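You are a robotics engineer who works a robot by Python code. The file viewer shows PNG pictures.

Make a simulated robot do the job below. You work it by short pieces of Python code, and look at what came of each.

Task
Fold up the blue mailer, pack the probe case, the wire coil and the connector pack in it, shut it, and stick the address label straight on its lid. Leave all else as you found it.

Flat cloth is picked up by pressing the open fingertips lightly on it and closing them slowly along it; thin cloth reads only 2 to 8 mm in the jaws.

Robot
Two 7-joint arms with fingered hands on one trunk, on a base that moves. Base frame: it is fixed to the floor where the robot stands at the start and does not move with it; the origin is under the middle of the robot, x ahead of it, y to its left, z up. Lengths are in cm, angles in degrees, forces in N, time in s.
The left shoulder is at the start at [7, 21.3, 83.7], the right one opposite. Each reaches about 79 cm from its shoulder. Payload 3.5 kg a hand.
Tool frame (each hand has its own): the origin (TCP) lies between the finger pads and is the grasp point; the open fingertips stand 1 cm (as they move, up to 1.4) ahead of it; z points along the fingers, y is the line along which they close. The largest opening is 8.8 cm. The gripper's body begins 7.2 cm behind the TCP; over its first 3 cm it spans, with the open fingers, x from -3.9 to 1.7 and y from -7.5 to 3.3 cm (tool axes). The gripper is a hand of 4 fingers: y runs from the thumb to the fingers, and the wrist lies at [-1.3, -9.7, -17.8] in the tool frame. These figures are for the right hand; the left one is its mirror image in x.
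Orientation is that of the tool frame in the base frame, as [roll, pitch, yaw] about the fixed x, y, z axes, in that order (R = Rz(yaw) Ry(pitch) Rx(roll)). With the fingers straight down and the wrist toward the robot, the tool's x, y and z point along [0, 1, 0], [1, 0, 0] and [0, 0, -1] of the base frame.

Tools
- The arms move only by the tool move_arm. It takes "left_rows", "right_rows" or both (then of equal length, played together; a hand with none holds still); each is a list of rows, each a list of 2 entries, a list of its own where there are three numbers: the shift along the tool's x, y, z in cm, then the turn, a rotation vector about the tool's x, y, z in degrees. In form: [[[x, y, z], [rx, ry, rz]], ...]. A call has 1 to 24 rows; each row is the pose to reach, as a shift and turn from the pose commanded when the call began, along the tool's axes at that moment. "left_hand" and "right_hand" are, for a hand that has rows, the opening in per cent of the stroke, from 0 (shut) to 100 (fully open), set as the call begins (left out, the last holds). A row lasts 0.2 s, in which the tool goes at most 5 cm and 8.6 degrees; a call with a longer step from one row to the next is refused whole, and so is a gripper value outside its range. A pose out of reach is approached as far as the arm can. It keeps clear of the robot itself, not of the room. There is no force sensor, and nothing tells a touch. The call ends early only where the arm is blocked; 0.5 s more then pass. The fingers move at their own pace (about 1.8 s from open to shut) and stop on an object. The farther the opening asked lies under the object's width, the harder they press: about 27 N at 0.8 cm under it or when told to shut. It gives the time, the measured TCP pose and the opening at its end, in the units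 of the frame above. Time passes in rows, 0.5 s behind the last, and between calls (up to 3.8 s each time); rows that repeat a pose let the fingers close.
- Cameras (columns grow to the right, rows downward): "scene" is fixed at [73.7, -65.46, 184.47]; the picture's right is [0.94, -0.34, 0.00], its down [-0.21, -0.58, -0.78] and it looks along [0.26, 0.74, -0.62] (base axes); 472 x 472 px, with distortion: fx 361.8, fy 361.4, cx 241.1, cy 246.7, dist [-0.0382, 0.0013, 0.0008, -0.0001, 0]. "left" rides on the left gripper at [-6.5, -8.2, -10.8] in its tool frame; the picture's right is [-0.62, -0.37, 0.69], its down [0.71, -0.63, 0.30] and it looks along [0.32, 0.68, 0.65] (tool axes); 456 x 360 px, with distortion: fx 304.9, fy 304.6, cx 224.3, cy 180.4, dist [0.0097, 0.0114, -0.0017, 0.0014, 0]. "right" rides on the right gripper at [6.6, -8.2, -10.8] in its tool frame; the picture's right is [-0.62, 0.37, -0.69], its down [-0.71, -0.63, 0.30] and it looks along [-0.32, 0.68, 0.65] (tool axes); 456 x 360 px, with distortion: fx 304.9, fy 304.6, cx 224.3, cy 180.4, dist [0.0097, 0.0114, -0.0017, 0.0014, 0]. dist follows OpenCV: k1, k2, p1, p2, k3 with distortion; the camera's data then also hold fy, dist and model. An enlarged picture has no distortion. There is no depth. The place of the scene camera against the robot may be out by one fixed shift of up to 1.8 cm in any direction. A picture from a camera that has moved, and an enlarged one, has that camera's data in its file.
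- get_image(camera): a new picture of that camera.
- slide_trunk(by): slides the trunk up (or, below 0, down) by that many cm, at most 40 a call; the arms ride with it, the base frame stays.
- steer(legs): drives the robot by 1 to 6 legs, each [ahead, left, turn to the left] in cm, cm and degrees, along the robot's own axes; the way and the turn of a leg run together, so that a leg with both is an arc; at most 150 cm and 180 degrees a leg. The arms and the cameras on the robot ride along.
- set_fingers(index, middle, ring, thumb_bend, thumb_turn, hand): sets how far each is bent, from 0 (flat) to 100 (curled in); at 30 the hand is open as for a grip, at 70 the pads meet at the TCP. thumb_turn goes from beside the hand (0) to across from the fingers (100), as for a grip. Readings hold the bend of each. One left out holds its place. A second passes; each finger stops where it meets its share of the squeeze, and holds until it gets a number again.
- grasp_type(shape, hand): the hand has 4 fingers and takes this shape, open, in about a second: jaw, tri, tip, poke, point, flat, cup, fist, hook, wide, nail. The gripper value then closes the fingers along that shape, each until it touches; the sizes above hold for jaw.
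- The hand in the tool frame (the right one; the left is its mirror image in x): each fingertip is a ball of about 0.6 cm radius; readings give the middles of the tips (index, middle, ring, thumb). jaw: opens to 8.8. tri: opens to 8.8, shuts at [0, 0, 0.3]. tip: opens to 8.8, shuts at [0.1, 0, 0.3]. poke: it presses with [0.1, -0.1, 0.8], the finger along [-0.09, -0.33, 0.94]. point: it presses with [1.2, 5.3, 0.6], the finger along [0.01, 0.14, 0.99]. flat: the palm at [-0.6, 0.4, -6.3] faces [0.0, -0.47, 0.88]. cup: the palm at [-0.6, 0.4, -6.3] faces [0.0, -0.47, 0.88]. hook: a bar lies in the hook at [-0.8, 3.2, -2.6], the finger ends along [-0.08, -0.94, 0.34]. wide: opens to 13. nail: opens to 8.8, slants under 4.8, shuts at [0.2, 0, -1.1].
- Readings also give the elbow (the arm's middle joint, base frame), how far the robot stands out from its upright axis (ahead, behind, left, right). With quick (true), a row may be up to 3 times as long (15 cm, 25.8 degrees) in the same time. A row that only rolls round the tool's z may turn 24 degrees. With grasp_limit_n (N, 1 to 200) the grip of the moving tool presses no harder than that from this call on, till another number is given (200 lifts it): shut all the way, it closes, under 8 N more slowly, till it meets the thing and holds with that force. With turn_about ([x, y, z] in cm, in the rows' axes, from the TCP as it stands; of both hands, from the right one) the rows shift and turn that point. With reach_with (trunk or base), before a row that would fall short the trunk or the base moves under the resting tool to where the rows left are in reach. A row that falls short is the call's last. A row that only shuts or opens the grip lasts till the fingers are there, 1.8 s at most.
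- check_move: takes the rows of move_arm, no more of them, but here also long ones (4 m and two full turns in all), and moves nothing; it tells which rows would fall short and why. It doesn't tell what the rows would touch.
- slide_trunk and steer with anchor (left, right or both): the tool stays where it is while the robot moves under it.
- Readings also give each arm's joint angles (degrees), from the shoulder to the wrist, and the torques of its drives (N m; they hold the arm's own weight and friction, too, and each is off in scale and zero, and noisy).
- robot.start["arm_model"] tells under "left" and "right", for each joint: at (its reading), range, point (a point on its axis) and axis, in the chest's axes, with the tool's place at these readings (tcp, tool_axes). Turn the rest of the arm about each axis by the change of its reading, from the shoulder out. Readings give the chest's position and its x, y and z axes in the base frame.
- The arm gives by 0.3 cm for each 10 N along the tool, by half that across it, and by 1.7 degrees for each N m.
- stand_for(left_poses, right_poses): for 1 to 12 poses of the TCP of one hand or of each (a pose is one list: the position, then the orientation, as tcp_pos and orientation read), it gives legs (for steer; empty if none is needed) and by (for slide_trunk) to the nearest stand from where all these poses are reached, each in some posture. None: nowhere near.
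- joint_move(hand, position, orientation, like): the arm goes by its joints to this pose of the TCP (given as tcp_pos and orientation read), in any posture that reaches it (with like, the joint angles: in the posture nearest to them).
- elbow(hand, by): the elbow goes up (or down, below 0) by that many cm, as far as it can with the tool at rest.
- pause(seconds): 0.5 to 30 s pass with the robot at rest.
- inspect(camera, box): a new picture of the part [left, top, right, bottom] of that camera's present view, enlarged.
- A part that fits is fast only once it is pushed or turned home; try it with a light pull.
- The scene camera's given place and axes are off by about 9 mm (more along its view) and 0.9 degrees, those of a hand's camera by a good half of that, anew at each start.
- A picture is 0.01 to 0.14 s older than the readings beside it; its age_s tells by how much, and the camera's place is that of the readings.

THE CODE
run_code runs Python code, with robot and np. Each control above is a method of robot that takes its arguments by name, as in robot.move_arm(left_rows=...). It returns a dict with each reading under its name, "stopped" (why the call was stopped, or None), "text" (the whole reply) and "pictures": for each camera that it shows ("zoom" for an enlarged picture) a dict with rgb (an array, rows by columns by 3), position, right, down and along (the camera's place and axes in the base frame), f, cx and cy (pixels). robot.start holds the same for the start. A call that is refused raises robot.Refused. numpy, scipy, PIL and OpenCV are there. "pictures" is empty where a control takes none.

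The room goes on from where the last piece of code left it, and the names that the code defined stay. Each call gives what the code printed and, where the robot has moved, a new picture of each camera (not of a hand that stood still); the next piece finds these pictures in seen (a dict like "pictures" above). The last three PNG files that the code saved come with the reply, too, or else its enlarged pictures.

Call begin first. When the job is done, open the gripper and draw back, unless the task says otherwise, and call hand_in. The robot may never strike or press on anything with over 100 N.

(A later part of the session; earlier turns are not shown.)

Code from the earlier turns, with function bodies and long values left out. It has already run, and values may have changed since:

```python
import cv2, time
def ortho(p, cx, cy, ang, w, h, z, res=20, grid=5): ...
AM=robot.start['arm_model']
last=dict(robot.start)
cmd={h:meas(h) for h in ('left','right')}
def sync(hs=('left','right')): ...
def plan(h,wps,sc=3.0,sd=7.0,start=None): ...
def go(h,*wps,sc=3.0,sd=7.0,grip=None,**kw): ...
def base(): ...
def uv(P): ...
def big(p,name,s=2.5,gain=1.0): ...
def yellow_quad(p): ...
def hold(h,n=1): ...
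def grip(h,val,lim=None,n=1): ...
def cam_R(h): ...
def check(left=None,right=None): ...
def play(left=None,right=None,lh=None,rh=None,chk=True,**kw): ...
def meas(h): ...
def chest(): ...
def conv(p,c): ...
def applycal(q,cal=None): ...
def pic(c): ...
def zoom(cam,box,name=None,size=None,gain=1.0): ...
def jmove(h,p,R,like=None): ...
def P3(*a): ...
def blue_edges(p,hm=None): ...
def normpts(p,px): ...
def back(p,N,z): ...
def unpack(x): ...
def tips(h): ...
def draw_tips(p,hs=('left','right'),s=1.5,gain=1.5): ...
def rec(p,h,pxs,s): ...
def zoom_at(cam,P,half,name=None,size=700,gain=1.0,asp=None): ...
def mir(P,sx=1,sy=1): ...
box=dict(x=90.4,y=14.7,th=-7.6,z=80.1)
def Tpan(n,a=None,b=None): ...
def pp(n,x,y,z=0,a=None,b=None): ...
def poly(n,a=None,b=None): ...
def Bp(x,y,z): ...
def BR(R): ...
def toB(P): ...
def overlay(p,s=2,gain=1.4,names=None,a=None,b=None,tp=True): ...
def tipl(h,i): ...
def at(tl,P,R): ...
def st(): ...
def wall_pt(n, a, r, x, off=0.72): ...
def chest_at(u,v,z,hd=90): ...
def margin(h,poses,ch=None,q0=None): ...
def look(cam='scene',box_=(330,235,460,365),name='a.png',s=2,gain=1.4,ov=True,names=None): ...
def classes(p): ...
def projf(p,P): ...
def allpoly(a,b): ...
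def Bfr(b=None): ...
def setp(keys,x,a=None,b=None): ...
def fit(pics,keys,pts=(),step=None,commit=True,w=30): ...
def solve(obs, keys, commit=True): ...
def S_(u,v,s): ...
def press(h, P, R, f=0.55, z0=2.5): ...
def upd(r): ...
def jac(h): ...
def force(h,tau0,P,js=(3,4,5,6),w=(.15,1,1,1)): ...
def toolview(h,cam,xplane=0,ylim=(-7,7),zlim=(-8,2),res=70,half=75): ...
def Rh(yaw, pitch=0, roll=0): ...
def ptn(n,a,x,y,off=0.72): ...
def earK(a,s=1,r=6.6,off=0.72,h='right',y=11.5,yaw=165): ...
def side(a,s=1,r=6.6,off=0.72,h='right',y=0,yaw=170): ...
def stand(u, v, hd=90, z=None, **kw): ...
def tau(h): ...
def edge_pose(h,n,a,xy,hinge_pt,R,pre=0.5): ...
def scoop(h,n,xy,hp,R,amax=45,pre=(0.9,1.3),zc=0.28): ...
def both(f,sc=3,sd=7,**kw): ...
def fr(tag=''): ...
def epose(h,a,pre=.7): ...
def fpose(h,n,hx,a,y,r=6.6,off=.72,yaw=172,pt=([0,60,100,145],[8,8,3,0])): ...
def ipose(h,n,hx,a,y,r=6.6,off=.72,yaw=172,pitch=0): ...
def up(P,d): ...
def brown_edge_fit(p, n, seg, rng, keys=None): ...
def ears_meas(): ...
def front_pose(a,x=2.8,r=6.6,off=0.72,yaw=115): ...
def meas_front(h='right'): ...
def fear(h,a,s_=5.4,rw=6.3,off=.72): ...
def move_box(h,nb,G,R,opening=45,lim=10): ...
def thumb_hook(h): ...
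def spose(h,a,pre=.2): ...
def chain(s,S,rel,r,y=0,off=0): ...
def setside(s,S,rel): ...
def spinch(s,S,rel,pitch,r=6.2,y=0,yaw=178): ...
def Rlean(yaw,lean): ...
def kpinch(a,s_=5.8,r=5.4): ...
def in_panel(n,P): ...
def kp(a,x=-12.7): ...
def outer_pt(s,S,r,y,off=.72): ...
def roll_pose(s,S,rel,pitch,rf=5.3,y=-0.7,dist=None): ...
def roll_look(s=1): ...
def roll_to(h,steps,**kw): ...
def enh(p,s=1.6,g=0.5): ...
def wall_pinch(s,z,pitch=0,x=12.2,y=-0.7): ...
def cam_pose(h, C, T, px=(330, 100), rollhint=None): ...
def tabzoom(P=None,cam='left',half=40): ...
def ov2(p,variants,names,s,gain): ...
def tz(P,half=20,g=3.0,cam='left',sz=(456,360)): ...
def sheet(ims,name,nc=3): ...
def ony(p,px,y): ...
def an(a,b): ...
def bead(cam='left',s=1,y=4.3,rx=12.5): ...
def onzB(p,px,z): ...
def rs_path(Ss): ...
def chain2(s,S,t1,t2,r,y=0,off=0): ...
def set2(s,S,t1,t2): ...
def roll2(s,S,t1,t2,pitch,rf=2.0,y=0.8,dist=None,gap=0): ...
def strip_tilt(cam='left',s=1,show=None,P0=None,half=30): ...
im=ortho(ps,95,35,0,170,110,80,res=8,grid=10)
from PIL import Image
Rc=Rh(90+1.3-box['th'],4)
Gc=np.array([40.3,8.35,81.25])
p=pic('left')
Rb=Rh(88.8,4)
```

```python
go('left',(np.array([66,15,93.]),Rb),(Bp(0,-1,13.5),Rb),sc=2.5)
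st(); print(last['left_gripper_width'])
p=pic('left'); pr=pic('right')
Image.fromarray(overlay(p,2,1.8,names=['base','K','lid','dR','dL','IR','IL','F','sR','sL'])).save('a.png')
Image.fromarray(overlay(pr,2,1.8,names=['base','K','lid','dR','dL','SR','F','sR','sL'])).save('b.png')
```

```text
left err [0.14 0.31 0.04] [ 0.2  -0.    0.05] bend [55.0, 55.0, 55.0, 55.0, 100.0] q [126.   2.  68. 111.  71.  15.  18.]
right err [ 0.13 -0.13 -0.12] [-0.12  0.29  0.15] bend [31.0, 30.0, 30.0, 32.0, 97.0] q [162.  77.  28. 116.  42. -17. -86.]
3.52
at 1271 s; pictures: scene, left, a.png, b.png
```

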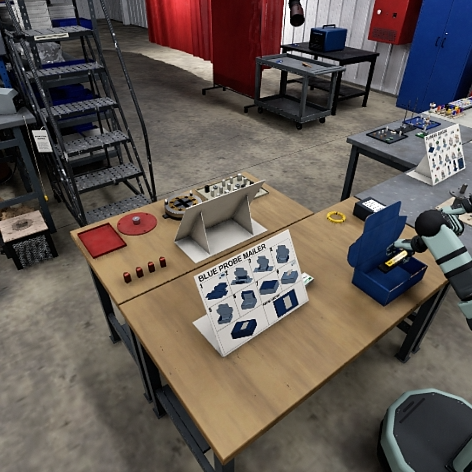

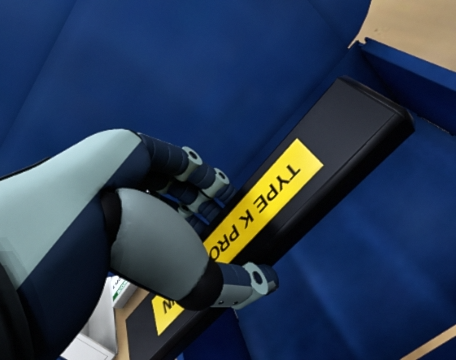

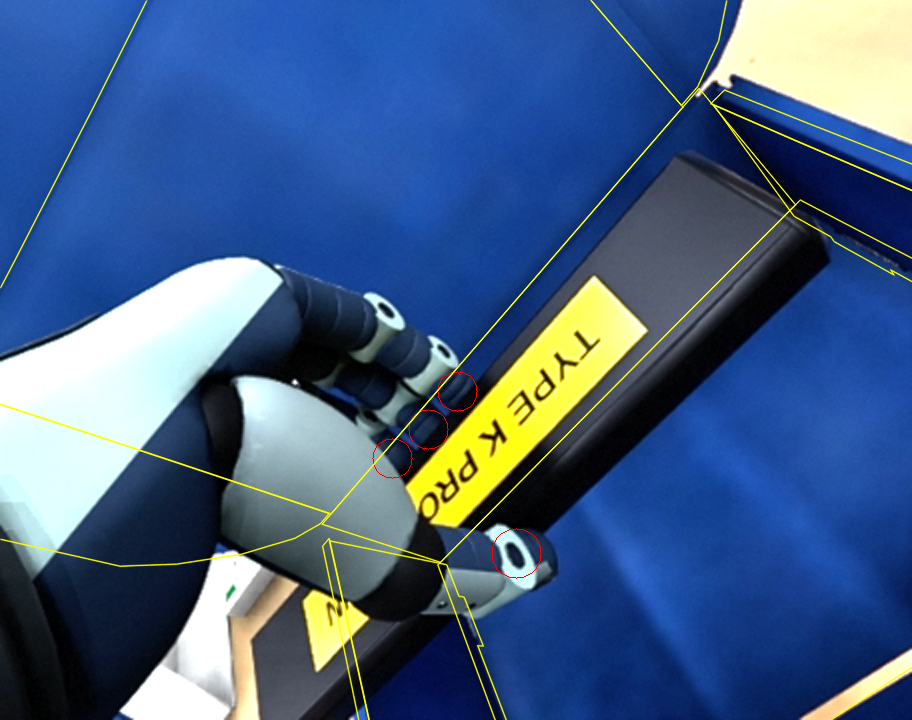

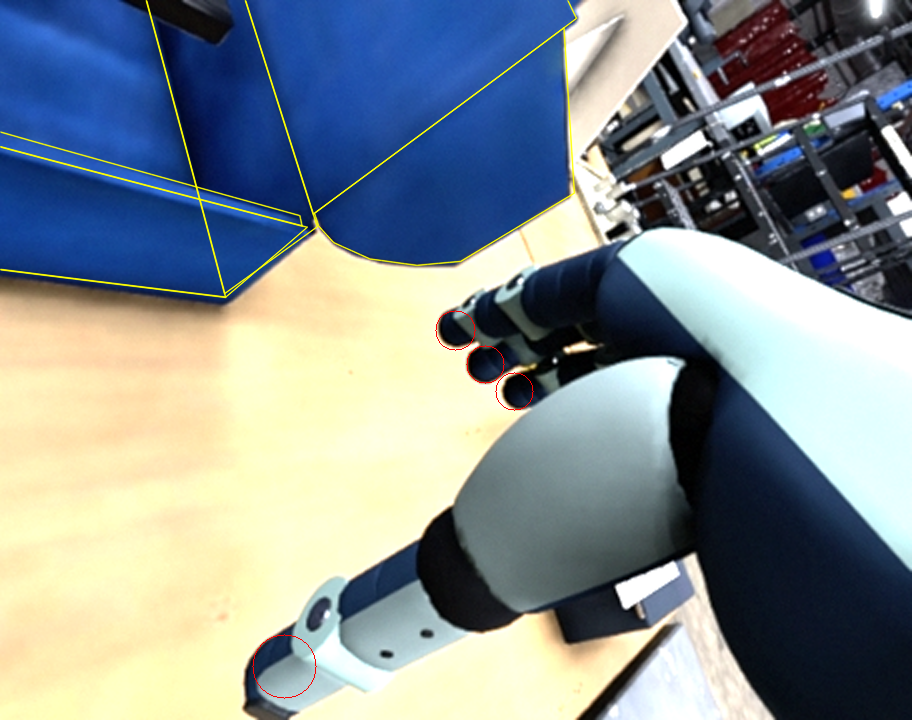

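```python
box['x']+=0.25
go('left',(Bp(0.35,3.0,11),Rb),sc=2)
go('left',(Bp(0.35,3.1,3.5),Rb),sc=1.5); st()
go('left',(Bp(0.35,3.2,1.45),Rb),sc=.7); st(); print(toB(tips('left')))
p0=pic('left')
grip('left',55,None,n=4)
p=pic('left')
Image.fromarray(overlay(p,2,1.8,names=['base','K','lid','dR','dL','IR','IL','F','sR','sL'])).save('a.png')
Image.fromarray(enh(ortho(p,box['x'],box['y'],box['th'],30,22,82.0,res=26)) if False else np.clip(ortho(p,box['x'],box['y'],box['th'],30,22,82.0,res=26)*1.6,0,255).astype(np.uint8)).save('b.png')
```

```text
left err [ 0.04  0.15 -0.17] [ 0.    0.2  -0.15] bend [55.0, 55.0, 55.0, 55.0, 100.0] q [112.  -2.  57.  98.  61.  26.  10.]
right err [ 0.17 -0.14 -0.17] [-0.12  0.29  0.15] bend [31.0, 30.0, 30.0, 32.0, 97.0] q [162.  77.  28. 116.  42. -17. -86.]
left err [-0.13  0.22 -0.16] [-0.1   0.1  -0.25] bend [55.0, 55.0, 55.0, 55.0, 100.0] q [109.  -3.  55.  97.  59.  28.   9.]
right err [ 0.16 -0.14 -0.16] [-0.12  0.29  0.15] bend [31.0, 30.0, 30.0, 32.0, 97.0] q [162.  77.  28. 116.  42. -17. -86.]
[[ 0.76  5.72  1.12]
 [-0.63  5.71  1.11]
 [-2.1   5.77  1.46]
 [ 0.04  0.73  0.91]]
left width 4.96 bend [48.0, 48.0, 48.0, 47.0, 100.0]
at 1277 s; pictures: scene, left, a.png, b.png
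```

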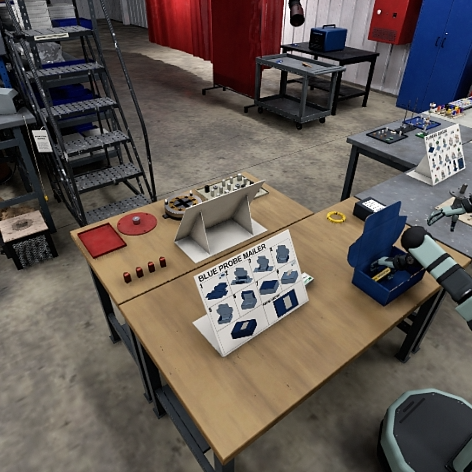

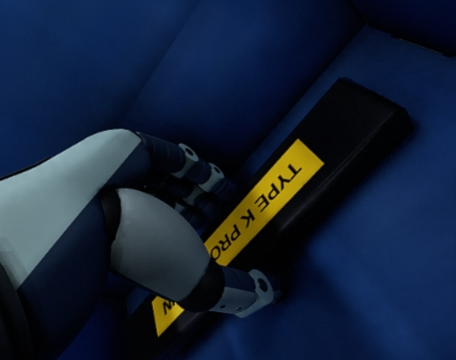

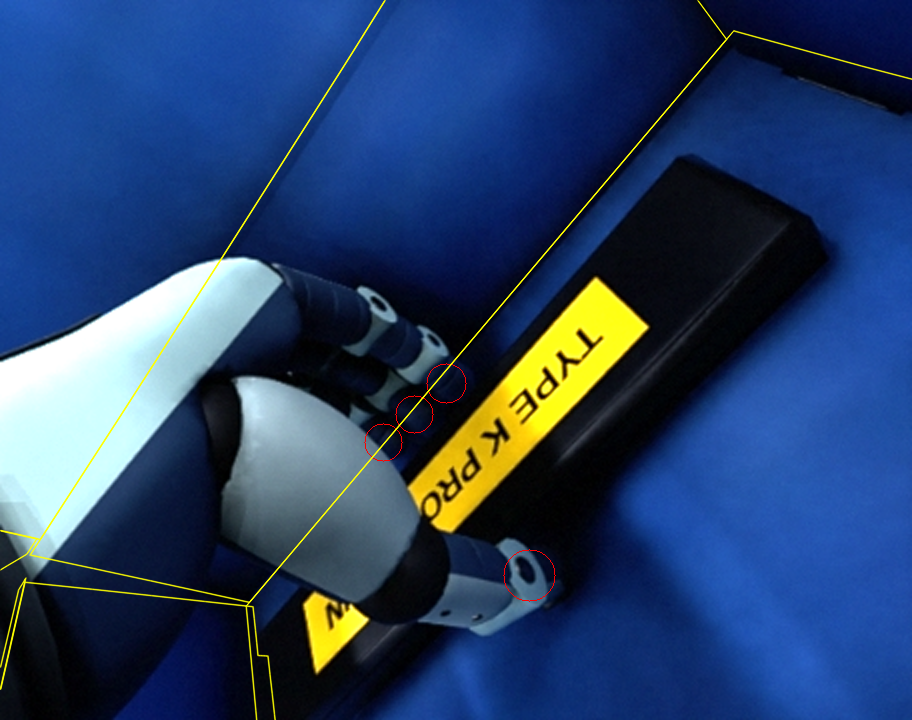

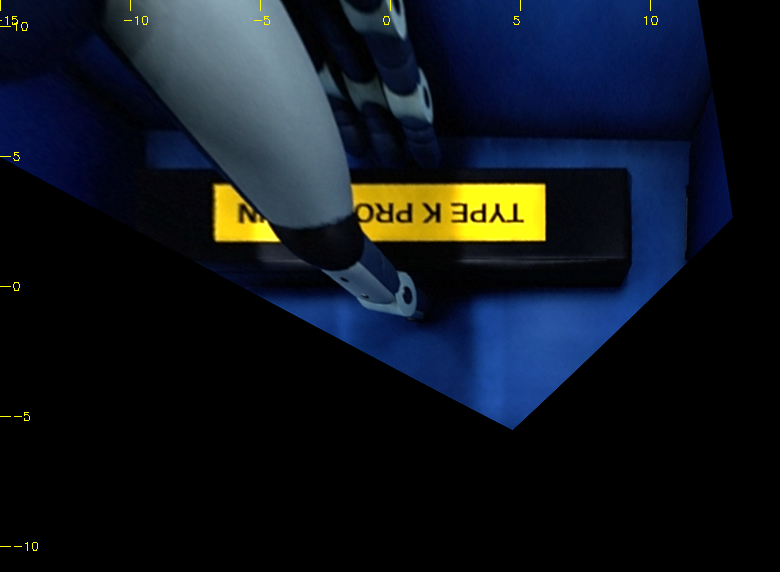

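```python
go('left',(Bp(0.35,3.1,4.5),Rb),sc=1.2)
Rp=Rh(90,15)
go('left',(Bp(0.6,-1.3,4.5),Rp),sc=1.5,grip=8)
play(left=hold('left',3))
go('left',(Bp(0.6,-1.3,1.5),Rp),sc=1)
print(toB(tips('left')))
go('left',(Bp(0.6,2.2,1.5),Rp),sc=.5)
st(); print(toB(tips('left')))
go('left',(Bp(0.6,0.5,2.5),Rp),(Bp(0.6,-1,11),Rp),sc=2,grip=50)
p=pic('left')
Image.fromarray(np.clip(ortho(p,box['x'],box['y'],box['th'],30,22,82.0,res=26)*1.6,0,255).astype(np.uint8)).save('b.png')
```

```text
[[ 1.17 -0.23  1.32]
 [-0.32 -0.22  1.39]
 [-1.64 -0.22  1.69]
 [ 0.7  -2.17  0.77]]
left err [ 0.08 -0.01 -0.03] [-0.1   0.2  -0.35] bend [68.0, 68.0, 67.0, 66.0, 100.0] q [108. -10.  53. 101.  68.  40.  26.]
right err [ 0.14 -0.2  -0.12] [0.02 0.28 0.05] bend [31.0, 30.0, 30.0, 32.0, 97.0] q [162.  77.  28. 116.  42. -17. -86.]
[[ 1.16  3.17  1.39]
 [-0.24  3.07  1.41]
 [-1.65  3.18  1.76]
 [ 0.68  1.34  1.  ]]
at 1284 s; pictures: scene, left, b.png
```

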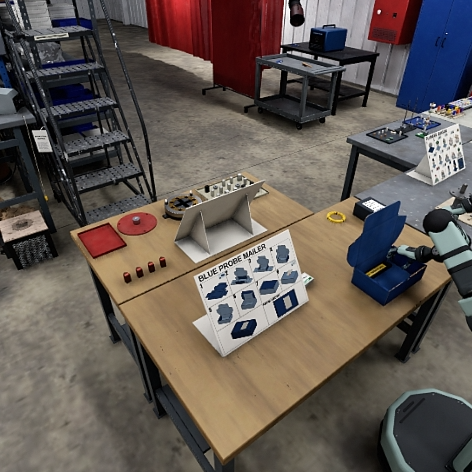

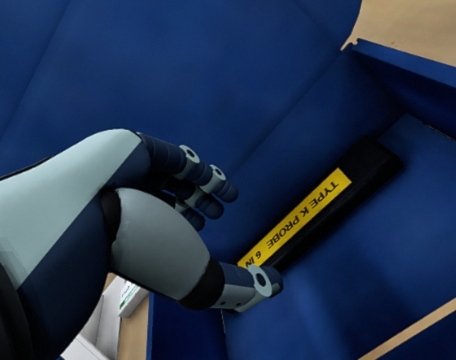

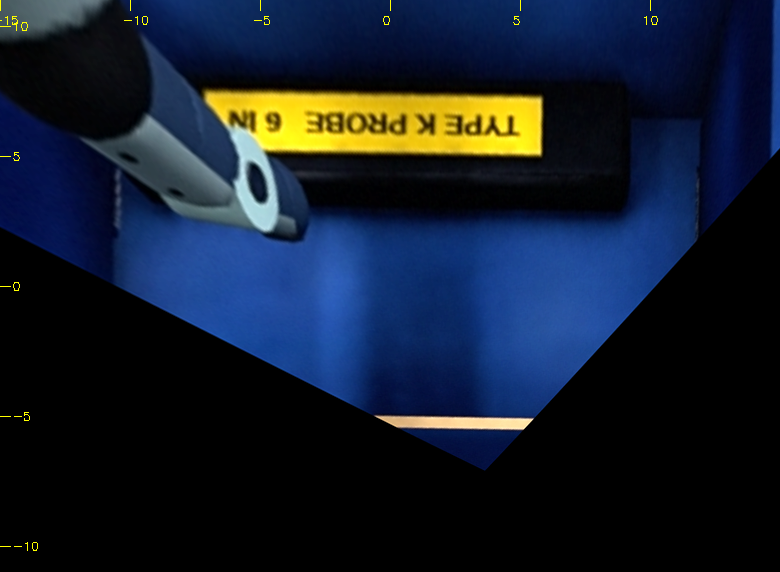

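```python
go('left',(Bp(0,-3,15),Rp),(Bp(-26,-2,16),Rh(40,15)),grip=100)
p=zoom_at('scene',np.array([122,58,83.]),36,'a.png',800)
Image.fromarray(ortho(p,121,58,0,44,32,81,res=20)).save('b.png')
pts,axs=jac('right'); print(np.array(pts)); print(chest()); print(base(), uv(base()[:2]))
print({k:v for k,v in last.items() if 'out' in k or 'stand' in k or 'trunk' in k})
print(AM['right']['range'])
```

```text
[[108.56 -24.74 110.97]
 [115.31 -24.74 110.98]
 [123.94 -24.05 112.8 ]
 [143.79 -19.62 117.4 ]
 [134.67   0.76 118.44]
 [132.82   6.01 113.82]
 [130.16   9.03 110.09]]
(array([ 94.01, -31.56, 111.18]), array([[-0.  , -1.  , -0.  ],
       [ 1.  , -0.  ,  0.04],
       [-0.04, -0.  ,  1.  ]]))
[183.2  -30.87 107.7 ] [ 94.08 -35.82]
{'trunk travel left (down, up)': [-67.1, 16.9], 'stands out': [56.6, 26.4, 57.1, 56.8], "left joints allow a turn about the tool's z of": [150.0, -280.0], 'left hand out of reach, approached as far as the arm can': 'row 4 (row 4: joint 4 at its end (1 is at the shoulder); short by 2.1 cm and 3.0 degrees)', "right joints allow a turn about the tool's z of": [270.0, -170.0]}
[[-66.0, 170.0], [-23.0, 147.0], [-147.0, 147.0], [2.0, 144.0], [-84.0, 84.0], [-115.0, 115.0], [-172.0, 172.0]]
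at 1287 s; pictures: scene, left, a.png, b.png
```

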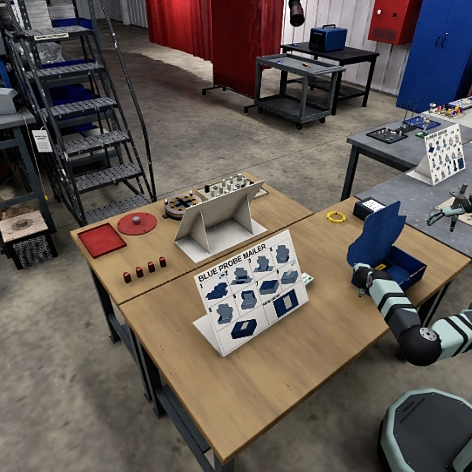

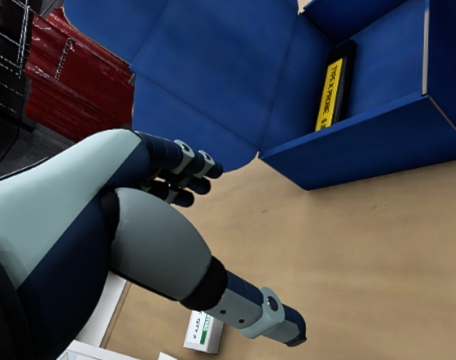

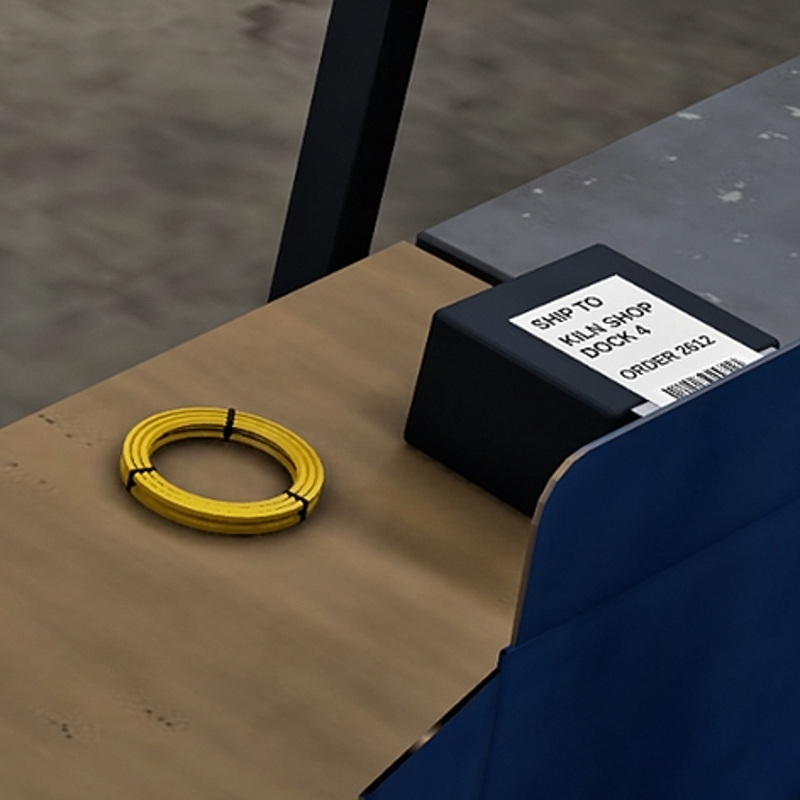

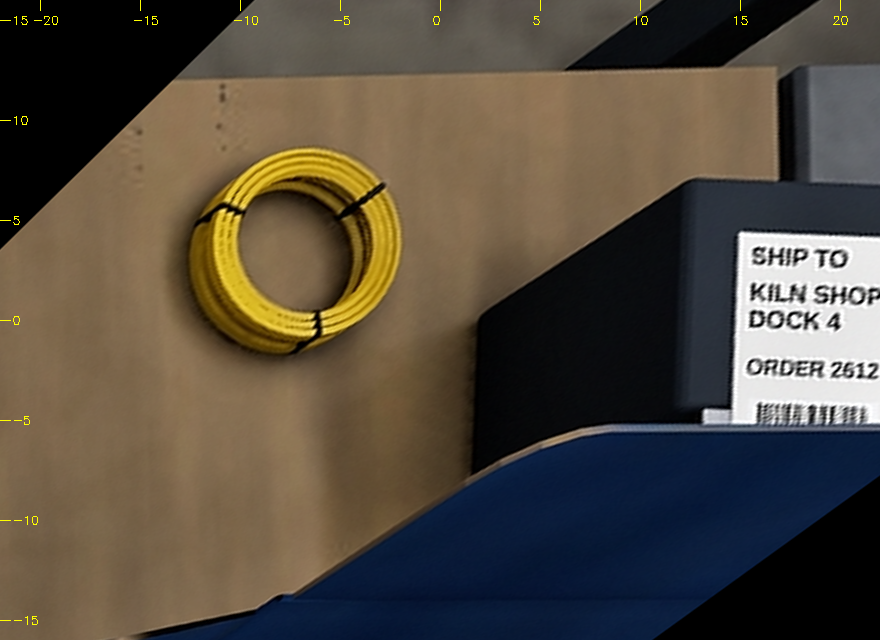

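```python
p=zoom('scene',[300,260,472,472],'a.png',900,1.8)
p0=pic('scene')
Image.fromarray(np.clip(ortho(p0,95,-15,0,130,100,0,res=7,grid=10)*1.6,0,255).astype(np.uint8)).save('b.png')
print([k for k in robot.start.keys()])
print(robot.start['text'][:2500])
```

```text
['stopped', 'text', 'clock', 'left_tcp_pos', 'left_orientation', 'left_gripper_width', 'left_shape', 'left_bend', 'left_fingertips', 'left_joint angles', 'left_joint torques', 'left_elbow', 'right_tcp_pos', 'right_orientation', 'right_gripper_width', 'right_shape', 'right_bend', 'right_fingertips', 'right_joint angles', 'right_joint torques', 'right_elbow', 'trunk travel left (down, up)', 'robot x, y, heading', 'stands out', 'chest position', 'chest axes', 'pictures', 'arm_model']
clock: 0.0
left_tcp_pos: [43.26, 38.53, 99.51]
left_orientation: [-179.9, 0.0, 90.0]
left_gripper_width: 8.78
left_shape: jaw
left_bend: [30.0, 30.0, 30.0, 30.0, 97.0]
left_fingertips: [[-0.51, 4.87, 0.19], [0.91, 5.05, 0.29], [2.3, 5.03, 0.0], [-0.07, -5.01, 0.08]]
left_joint angles: [169.8, 0.2, -57.1, 76.6, -69.3, -48.8, 16.8]
left_joint torques: [8.13, -5.53, -1.89, -4.1, 0.25, 0.48, -0.01]
left_elbow: [13.63, 23.55, 112.24]
right_tcp_pos: [49.81, -35.72, 94.75]
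right_orientation: [-179.9, 0.0, 90.0]
right_gripper_width: 8.77
right_shape: jaw
right_bend: [30.0, 30.0, 30.0, 30.0, 97.0]
right_fingertips: [[0.53, 4.94, 0.12], [-0.93, 5.04, 0.23], [-2.3, 5.06, 0.02], [0.05, -5.03, 0.15]]
right_joint angles: [162.4, -2.7, -50.1, 80.2, -58.3, -40.9, 13.6]
right_joint torques: [10.28, -2.52, -0.96, -5.36, 0.3, 0.51, 0.1]
right_elbow: [17.47, -22.22, 111.26]
trunk travel left (down, up): [-40.0, 44.0]
robot x, y, heading: [0.03, 0.31, 0.1]
stands out: [56.3, 26.5, 46.2, 42.7]
chest position: [0.2, 0.0, 83.68]
chest axes: [[1.0, 0.0, -0.0023], [0.0, 1.0, -0.0002], [0.0023, 0.0002, 1.0]]
at 1290 s; pictures: a.png, b.png
```

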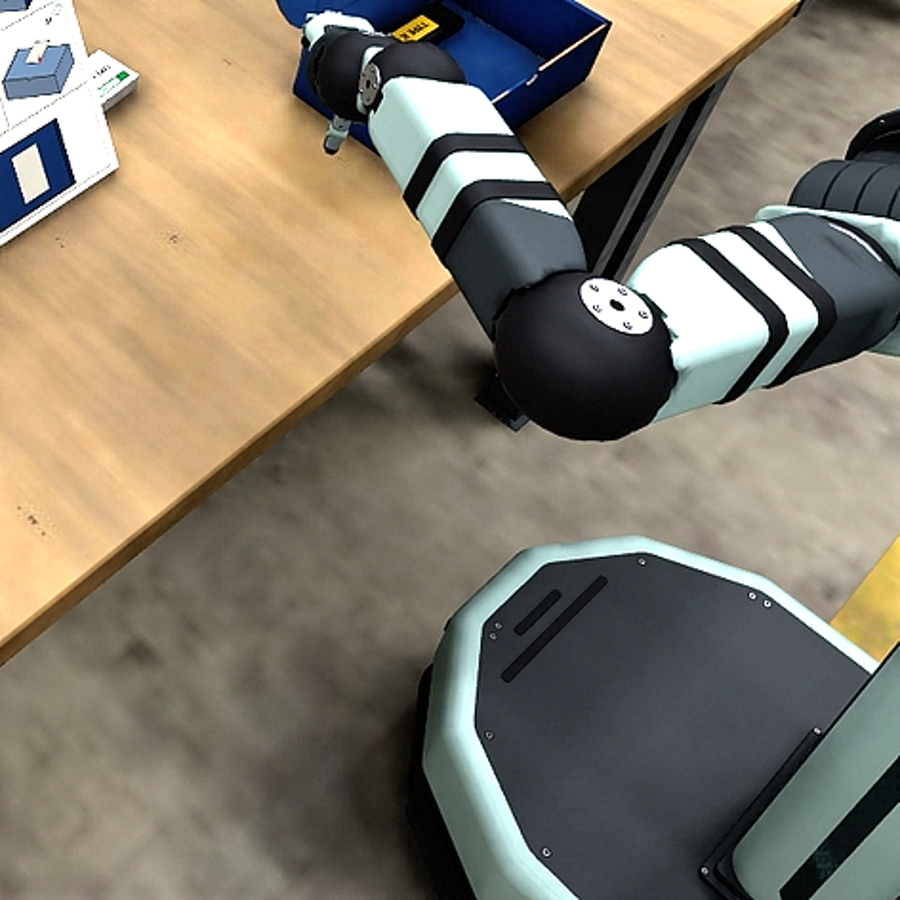

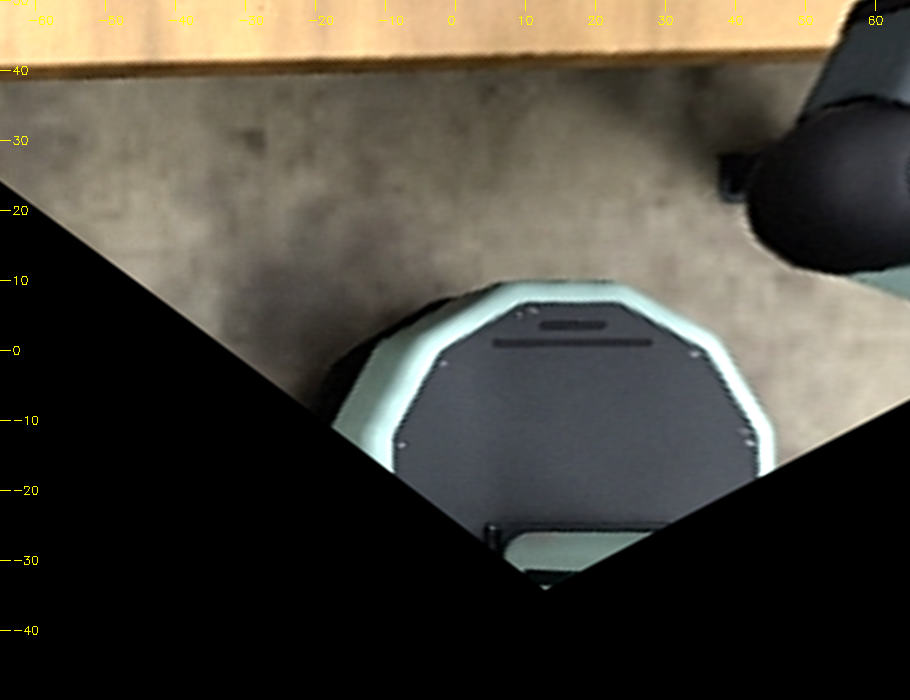

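```python
play(left=plan('left',[(np.array([52,-2,100.]),Rh(60,15))]),right=plan('right',[(np.array([136,6,102.]),Rh(75,10))]))
st()
def chest_base(u,v,z,hd): 
    a=np.radians(hd); return chest_at(u+4.3*np.cos(a),v+4.3*np.sin(a),z,hd)
def Rt(yaw,pitch=0,roll=0): return Rh(yaw-box['th'],pitch,roll)
for (u,v,z,hd) in [(118,-28,105,120),(118,-27,108,125),(120,-27,105,130),(122,-27,105,135)]:
    ch=chest_base(u,v,z,hd)
    ps=[(np.array([130,35,97.]),Rt(105,10)),(np.array([114.8,57.6,88.]),Rt(105,10)),(np.array([114.8,57.6,81.]),Rt(105,10)),(np.array([125,20,95.]),Rt(130,10)),(Bp(-1,-3,14),Rh(150,5)),(Bp(-1,-3,1.3),Rh(150,5))]
    print(u,v,z,hd)
    for m in margin('right',ps,ch=ch,q0=last['right_joint angles']): print('  ',round(m[0],1),np.round(m[1]),np.round(m[2][3]),np.round(m[2][5]))
```

```text
left err [-0.08 -0.04 -0.17] [-0.04  0.14  0.35] bend [31.0, 30.0, 30.0, 34.0, 97.0] q [ 127.  121.   99.  125.   82.  -26. -103.]
right err [-0.02 -0.15  0.05] [ 0.24 -0.27  0.05] bend [31.0, 30.0, 30.0, 32.0, 97.0] q [161.  -2. -67. 137. -51.   6. -30.]
118 -28 105 120
   16.0 [150.  -7. -61. 124. -50.   7. -12.] [122.   6. 130.] [134.  23. 113.]
   38.4 [118.  15. -10.  56.  -4. -14.  -0.] [125.  19. 116.] [119.  46. 104.]
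   49.2 [106.  29.  28.  51.  19.  -5. -32.] [129.  22. 110.] [119.  46.  97.]
   -3.1 [ 82.  99. 136. 144.  74.  -6. -49.] [158.   5. 107.] [135.  15. 112.]
   18.0 [133.  24.  70. 126.  53.   9. -17.] [129.  15. 123.] [105.   9. 111.]
   18.0 [114.  20.  61. 126.  45.  32. -23.] [125.  19. 116.] [105.   9.  98.]
118 -27 108 125
   14.3 [146.  -1. -69. 130. -55.  12. -20.] [121.  10. 132.] [134.  23. 113.]
   46.0 [121.  23. -10.  66.  -1.  -5.  -5.] [125.  21. 120.] [119.  46. 104.]
   59.1 [109.  36.  19.  61.  13.   1. -27.] [129.  23. 113.] [119.  46.  97.]
   -4.9 [160.   6. -73. 144. -62.  -7. -59.] [128.   7. 135.] [136.  17. 112.]
   10.4 [136.  26.  61. 134.  49.  16. -11.] [126.  17. 127.] [105.   9. 111.]
   13.8 [112.  23.  56. 130.  45.  40. -21.] [122.  22. 117.] [105.   9.  98.]
120 -27 105 130
   13.9 [148.  -3. -78. 130. -58.   7. -18.] [120.   8. 130.] [134.  23. 113.]
   39.5 [124.  16. -31.  70. -16.  -5.  10.] [121.  20. 118.] [119.  46. 104.]
   51.5 [118.  30.  -6.  68.   2.  -0.  -9.] [126.  23. 115.] [119.  46.  97.]
   -5.0 [162.  -1. -82. 144. -66. -14. -53.] [125.   4. 133.] [136.  17. 113.]
   11.0 [138.  31.  66. 133.  56.  10.  -9.] [127.  18. 124.] [105.   9. 111.]
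   11.1 [120.  25.  54. 133.  47.  35. -13.] [121.  21. 117.] [105.   9.  98.]
122 -27 105 135
   12.3 [147.  -1. -84. 132. -59.   7. -19.] [119.   9. 130.] [134.  23. 113.]
   38.8 [122.  16. -42.  71. -23.  -2.  18.] [119.  20. 118.] [119.  46. 104.]
   45.5 [117.  23. -30.  70. -14.   3.  10.] [120.  23. 115.] [119.  46.  97.]
   -5.5 [162.   0. -88. 144. -66. -16. -53.] [125.   5. 133.] [136.  17. 113.]
   -1.0 [170. -23.  -1. 134. -26.   9.   2.] [116.  -7. 131.] [105.  10. 110.]
   10.3 [124.  26.  48. 134.  45.  35. -10.] [120.  21. 119.] [105.   9.  98.]
at 1297 s; pictures: scene, right, left
```

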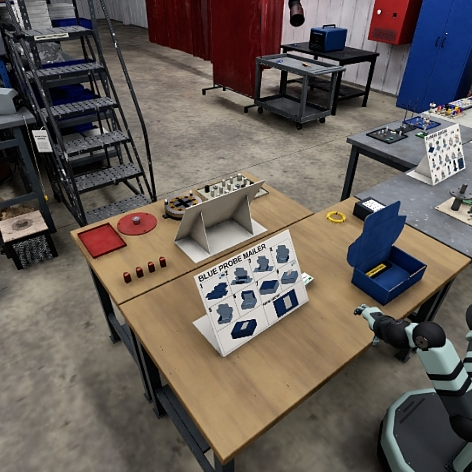

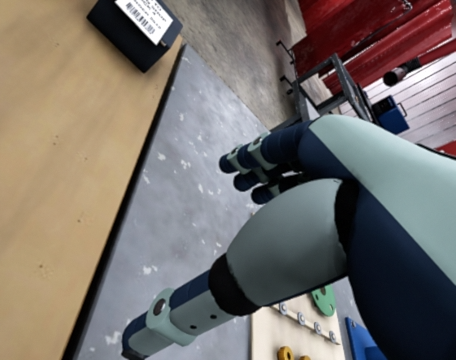

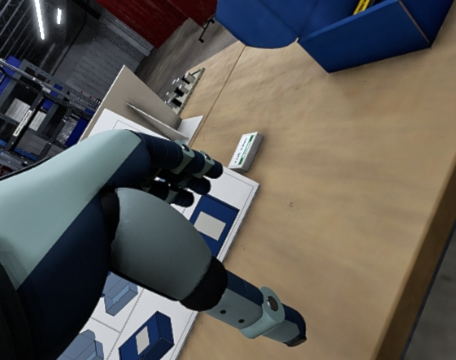

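```python
stand(120,-25,90)
print(last.get('stopped'))
r=upd(robot.steer(legs=[[0,0,35]])); sync(); print(r['stopped'], chest()[0], uv(base()[:2]), base()[2]-17.5)
print(cmd['right'][0],cmd['left'][0])
p=zoom('scene',[300,180,472,400],'a.png',700,1.3)
```

```text
chest [119.63 -25.47 110.92] hd 90.4
None
None [119.7  -26.18 110.97] [120.03 -28.89] 125.19999999999999
[130.16  29.21 101.8 ] [ 66.43 -25.57  99.94]
at 1303 s; pictures: scene, right, left, a.png
```

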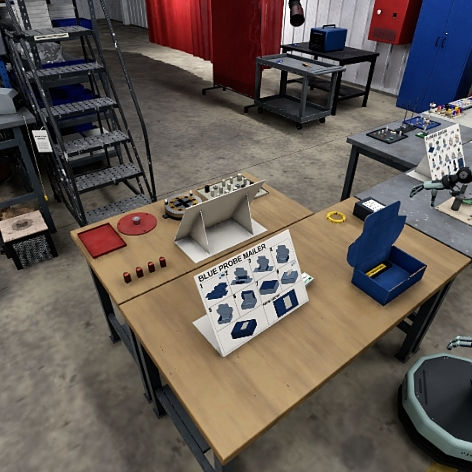

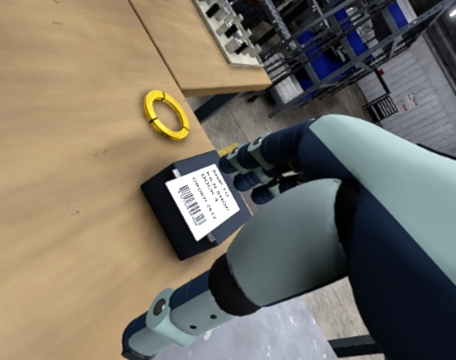

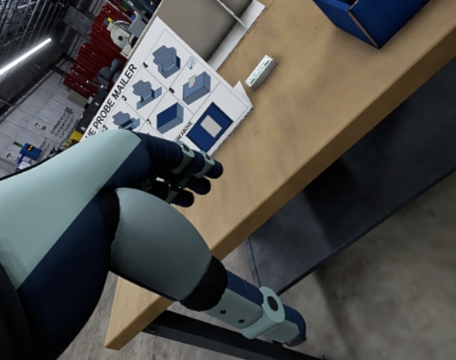

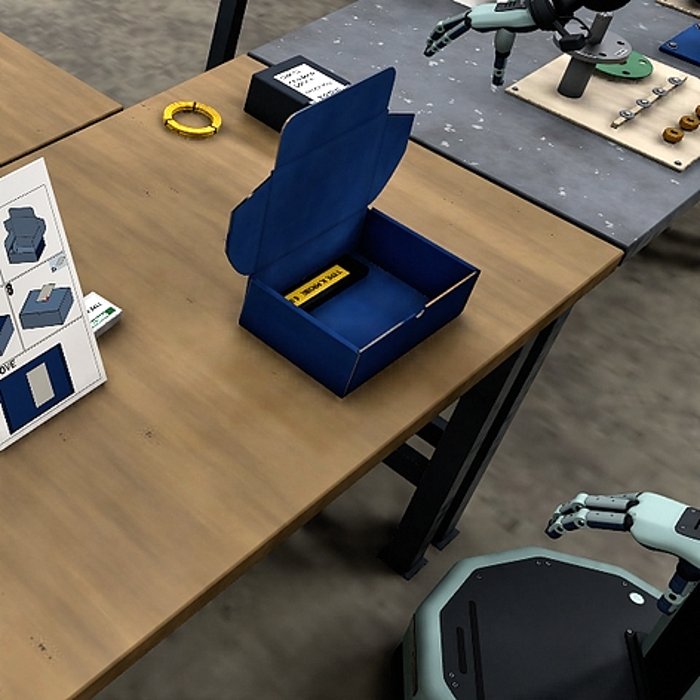

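```python
LP=[zoom('right',[130,135,270,270],'l0.png',700,1.0)]
CP=[zoom('right',[125,75,205,150])]
Rk=Rt(105,10)
go('right',(np.array([126,42,99.]),Rk),sc=2.5)
LP.append(pic('right'))
go('right',(np.array([117,53,92.]),Rk),sc=2.5)
st(); print(last['right_elbow'], uv(last['right_elbow'][:2]))
CP.append(zoom_at('right',np.array([113.8,61.5,81]),90))
ims=[ortho(p,114,61,0,16,16,81.5,res=28,grid=2) for p in CP]
sheet(ims,'b.png',2)
```

```text
left err [ 0.24 -0.   -0.08] [-0.09 -0.11  0.  ] bend [31.0, 30.0, 30.0, 34.0, 97.0] q [ 126.  120.   97.  122.   81.  -25. -105.]
right err [-0.15  0.06  0.07] [ 0.07  0.12 -0.  ] bend [31.0, 30.0, 30.0, 32.0, 97.0] q [120.   4. -39.  73. -23.   1.  21.]
[193.66, 23.71, 123.38] [120.47  13.09]
at 1310 s; pictures: scene, right, l0.png, b.png
```

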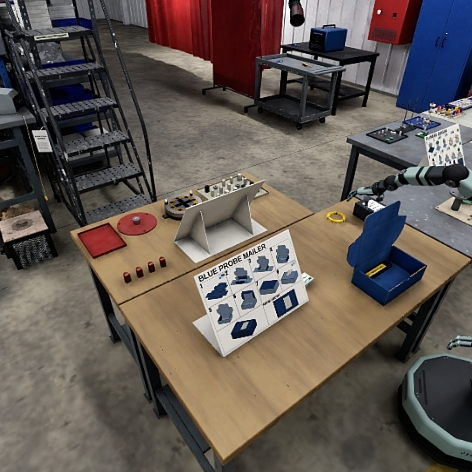

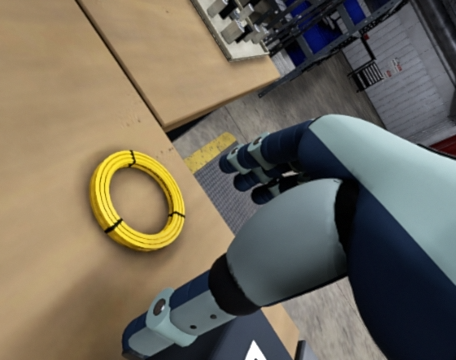

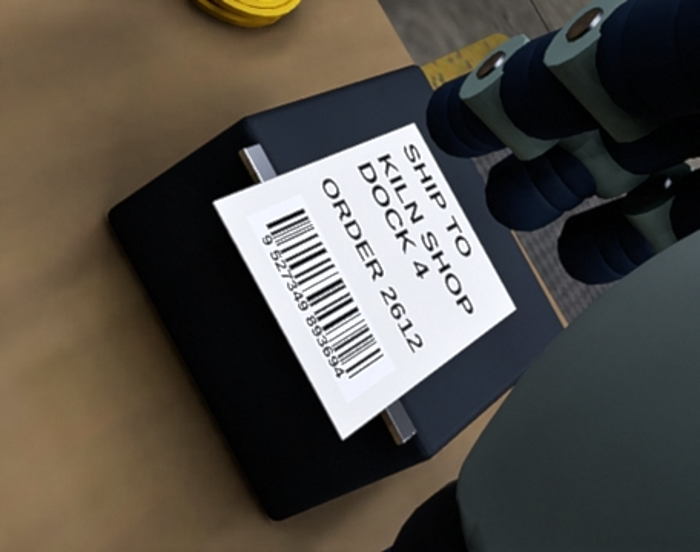

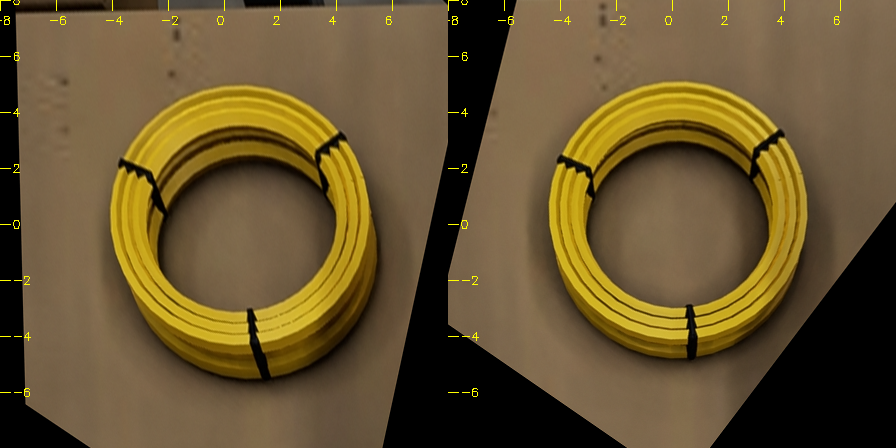

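```python
Cc=np.array([114.25,61.7,0]); Rk=Rt(105,3)
dr=np.array([np.cos(np.radians(105)),np.sin(np.radians(105)),0])
Gk=Cc-3.7*dr+0.45*Rk[:,0]; Gk[2]=81.1
print(Gk, [ (round(m[0]),np.round(m[1])) for m in margin('right',[(Gk,Rk)],q0=last['right_joint angles'])])
go('right',(Gk+[0,0,6],Rk),sc=2,grip=40)
go('right',(Gk+[0,0,1.8],Rk),sc=1.2)
st(); print(tips('right'), uv(last['right_elbow'][:2]),last['right_elbow'][2])
p=pic('right')
Image.fromarray(draw_tips(p,('right',),2,1.1)).save('a.png')
im=ortho(p,114,61,0,16,16,81.35,res=36,grid=2)
for t in tips('right'): cv2.circle(im,(int(288+(t[0]-114)*36),int(288-(t[1]-61)*36)),22,(255,0,0),1)
Image.fromarray(im).save('b.png')
```

```text
[114.77  58.01  81.1 ] [(15, array([ 88.,  21.,   1.,  17.,   0., -29.,  -1.]))]
right hand would fall short: row 4 (row 4: the arm is stretched; short by 1.5 cm and 1.0 degrees; no clear posture reaches the last pose from here; it does with the base 10.0 cm ahead and 0.0 to the left; it does with the tool turned by [25.0, 16.0, 0.0] degrees about the base axes; with reach_with the robot looks for a place from which the rows are in reach)
right fingertips at the last pose, as now bent (base frame): [[171.3, 68.6, 87.2], [172.5, 69.5, 87.1], [173.6, 70.2, 87.4], [177.0, 60.5, 86.8]]
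Traceback (most recent call last):
  File "code207", line 5, in <module>
    go('right',(Gk+[0,0,6],Rk),sc=2,grip=40)
    ~~^^^^^^^^^^^^^^^^^^^^^^^^^^^^^^^^^^^^^^
  File "code7", line 37, in go
    return play(**{h:plan(h,wps,sc,sd),h[0]+'h':grip},**kw)
  File "code28", line 12, in play
    if 'short' in t: print(t[:600]); raise RuntimeError('unreachable')
                                     ^^^^^^^^^^^^^^^^^^^^^^^^^^^^^^^^^
RuntimeError: unreachable
at 1312 s; pictures: scene
```

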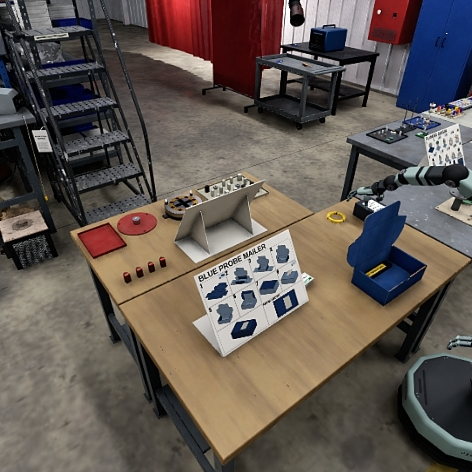

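```python
r=upd(robot.slide_trunk(by=-4,anchor='right')); print(r['stopped'])
r=upd(robot.steer(legs=[[1.6,-1.1,0]],anchor='right')); print(r['stopped']); sync()
print(chest()[0],uv(base()[:2]),cmd['right'][0])
Rk=Rt(105,10); Gk=Cc-3.7*dr+0.45*Rk[:,0]; Gk[2]=81.2
print(Gk, [ (round(m[0]),np.round(m[1]),np.round(m[2][3])) for m in margin('right',[(Gk,Rk)],q0=last['right_joint angles'])])
print(check(right=plan('right',[(Gk+[0,0,6],Rk),(Gk,Rk)])))
```

```text
None
None
[119.02 -23.78 107.18] [119.54 -26.92] [116.82  52.98  91.88]
[114.77  58.01  81.2 ] [(47, array([111.,  24.,   3.,  57.,   6.,  -4., -10.]), array([127.,  23., 113.]))]
every row is in reach
right fingertips at the last pose, as now bent (base frame): [[171.5, 68.6, 81.9], [172.7, 69.5, 81.9], [173.8, 70.2, 82.2], [177.1, 60.6, 80.3]]
at 1317 s; pictures: scene, left
```

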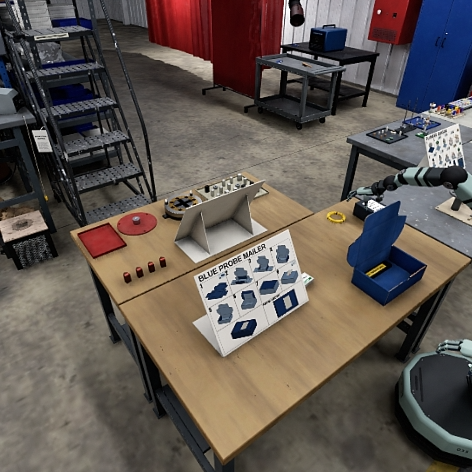

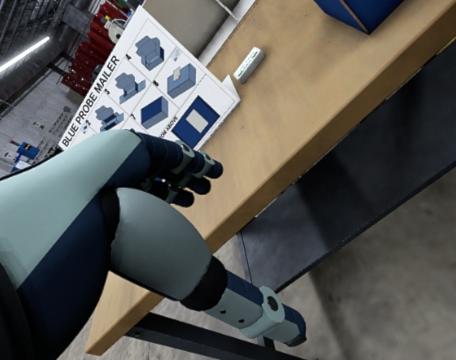

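```python
Rk=Rt(105,7)
go('right',(Gk+[0,0,6],Rk),sc=2,grip=40)
go('right',(Gk+[0,0,1.8],Rk),sc=1.2)
st(); print(tips('right'), uv(last['right_elbow'][:2]),last['right_elbow'][2])
p=pic('right')
Image.fromarray(draw_tips(p,('right',),2,1.1)).save('a.png')
im=ortho(p,114,61,0,16,16,81.35,res=36,grid=2)
for t in tips('right'): cv2.circle(im,(int(288+(t[0]-114)*36),int(288-(t[1]-61)*36)),22,(255,0,0),1)
Image.fromarray(im).save('b.png')
```

```text
left err [0.37 0.14 0.04] [0. 0. 0.] bend [31.0, 30.0, 30.0, 34.0, 97.0] q [ 126.  121.   97.  123.   80.  -26. -105.]
right err [-0.36 -0.01 -0.01] [-0.32  0.43  0.  ] bend [54.0, 54.0, 54.0, 54.0, 100.0] q [108.   9. -35.  53. -21.  -8.  26.]
[[113.35  60.11  82.97]
 [114.63  60.6   82.93]
 [116.12  60.86  83.26]
 [115.05  55.68  82.39]] [121.59  17.94] 113.68
at 1323 s; pictures: scene, right, a.png, b.png
```

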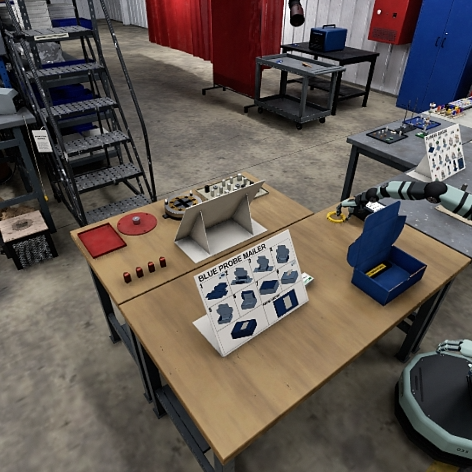

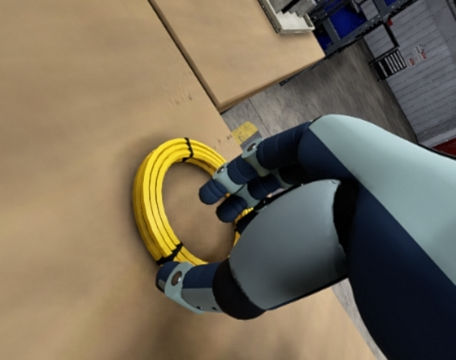

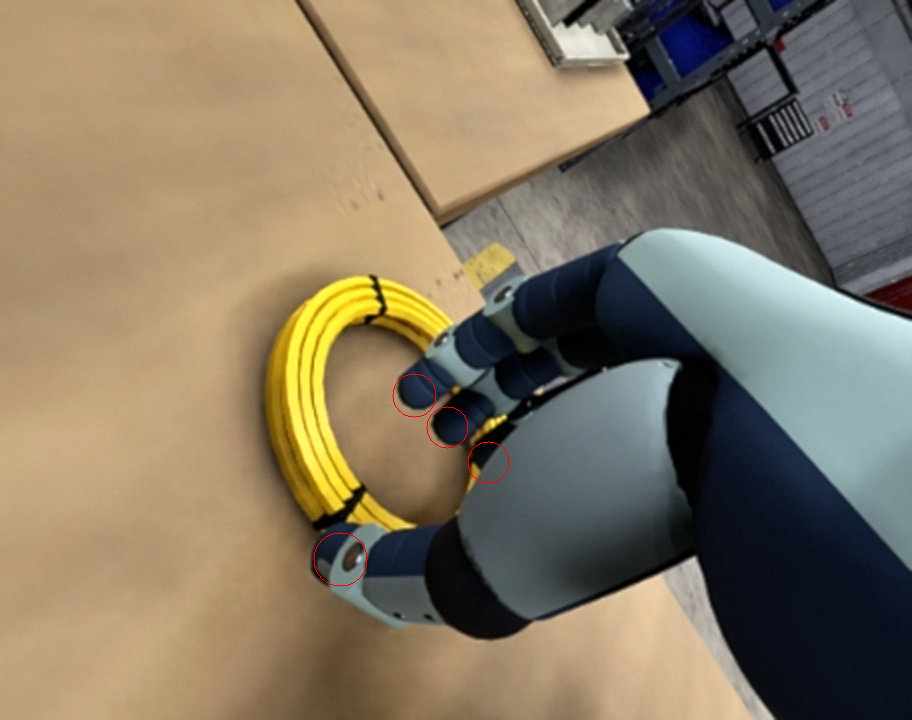

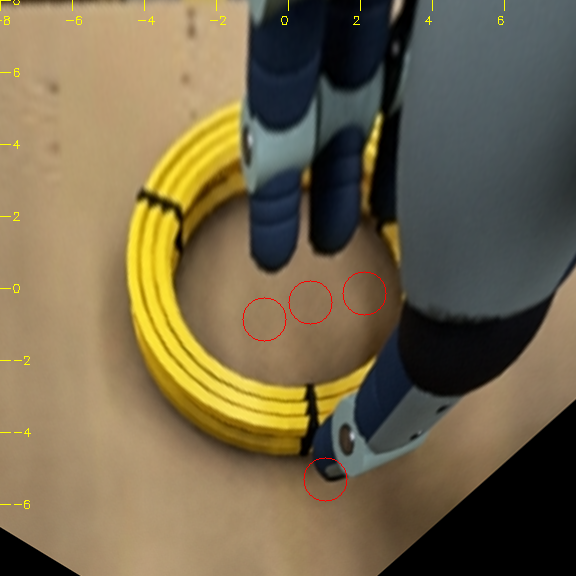

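```python
Gk[2]=81.15
go('right',(Gk,Rk),sc=.8); print(tips('right'))
grip('right',0,14,n=7); print(tips('right'))
go('right',(Gk+[0,0,3],Rk),sc=.8)
st(); print(last['right_gripper_width'])
p=pic('right')
Image.fromarray(draw_tips(p,('right',),2,1.1)).save('a.png')
zoom_at('scene',np.array([114,61,84.]),25,'b.png',600)
```

```text
[[113.36  60.17  81.32]
 [114.64  60.65  81.29]
 [116.12  60.91  81.61]
 [115.01  55.66  80.88]]
right width 0.46 bend [68.0, 71.0, 67.0, 64.0, 100.0]
[[113.85  58.47  80.94]
 [115.21  58.58  81.1 ]
 [116.58  59.37  81.19]
 [114.86  56.63  80.74]]
left err [0.38 0.12 0.06] [0. 0. 0.] bend [31.0, 30.0, 30.0, 34.0, 97.0] q [ 126.  121.   97.  123.   80.  -26. -105.]
right err [-0.09 -0.1   0.05] [-0.27  0.24  0.  ] bend [68.0, 71.0, 68.0, 64.0, 100.0] q [110.   9. -35.  54. -22.  -9.  25.]
0.39
at 1331 s; pictures: scene, right, a.png, b.png
```

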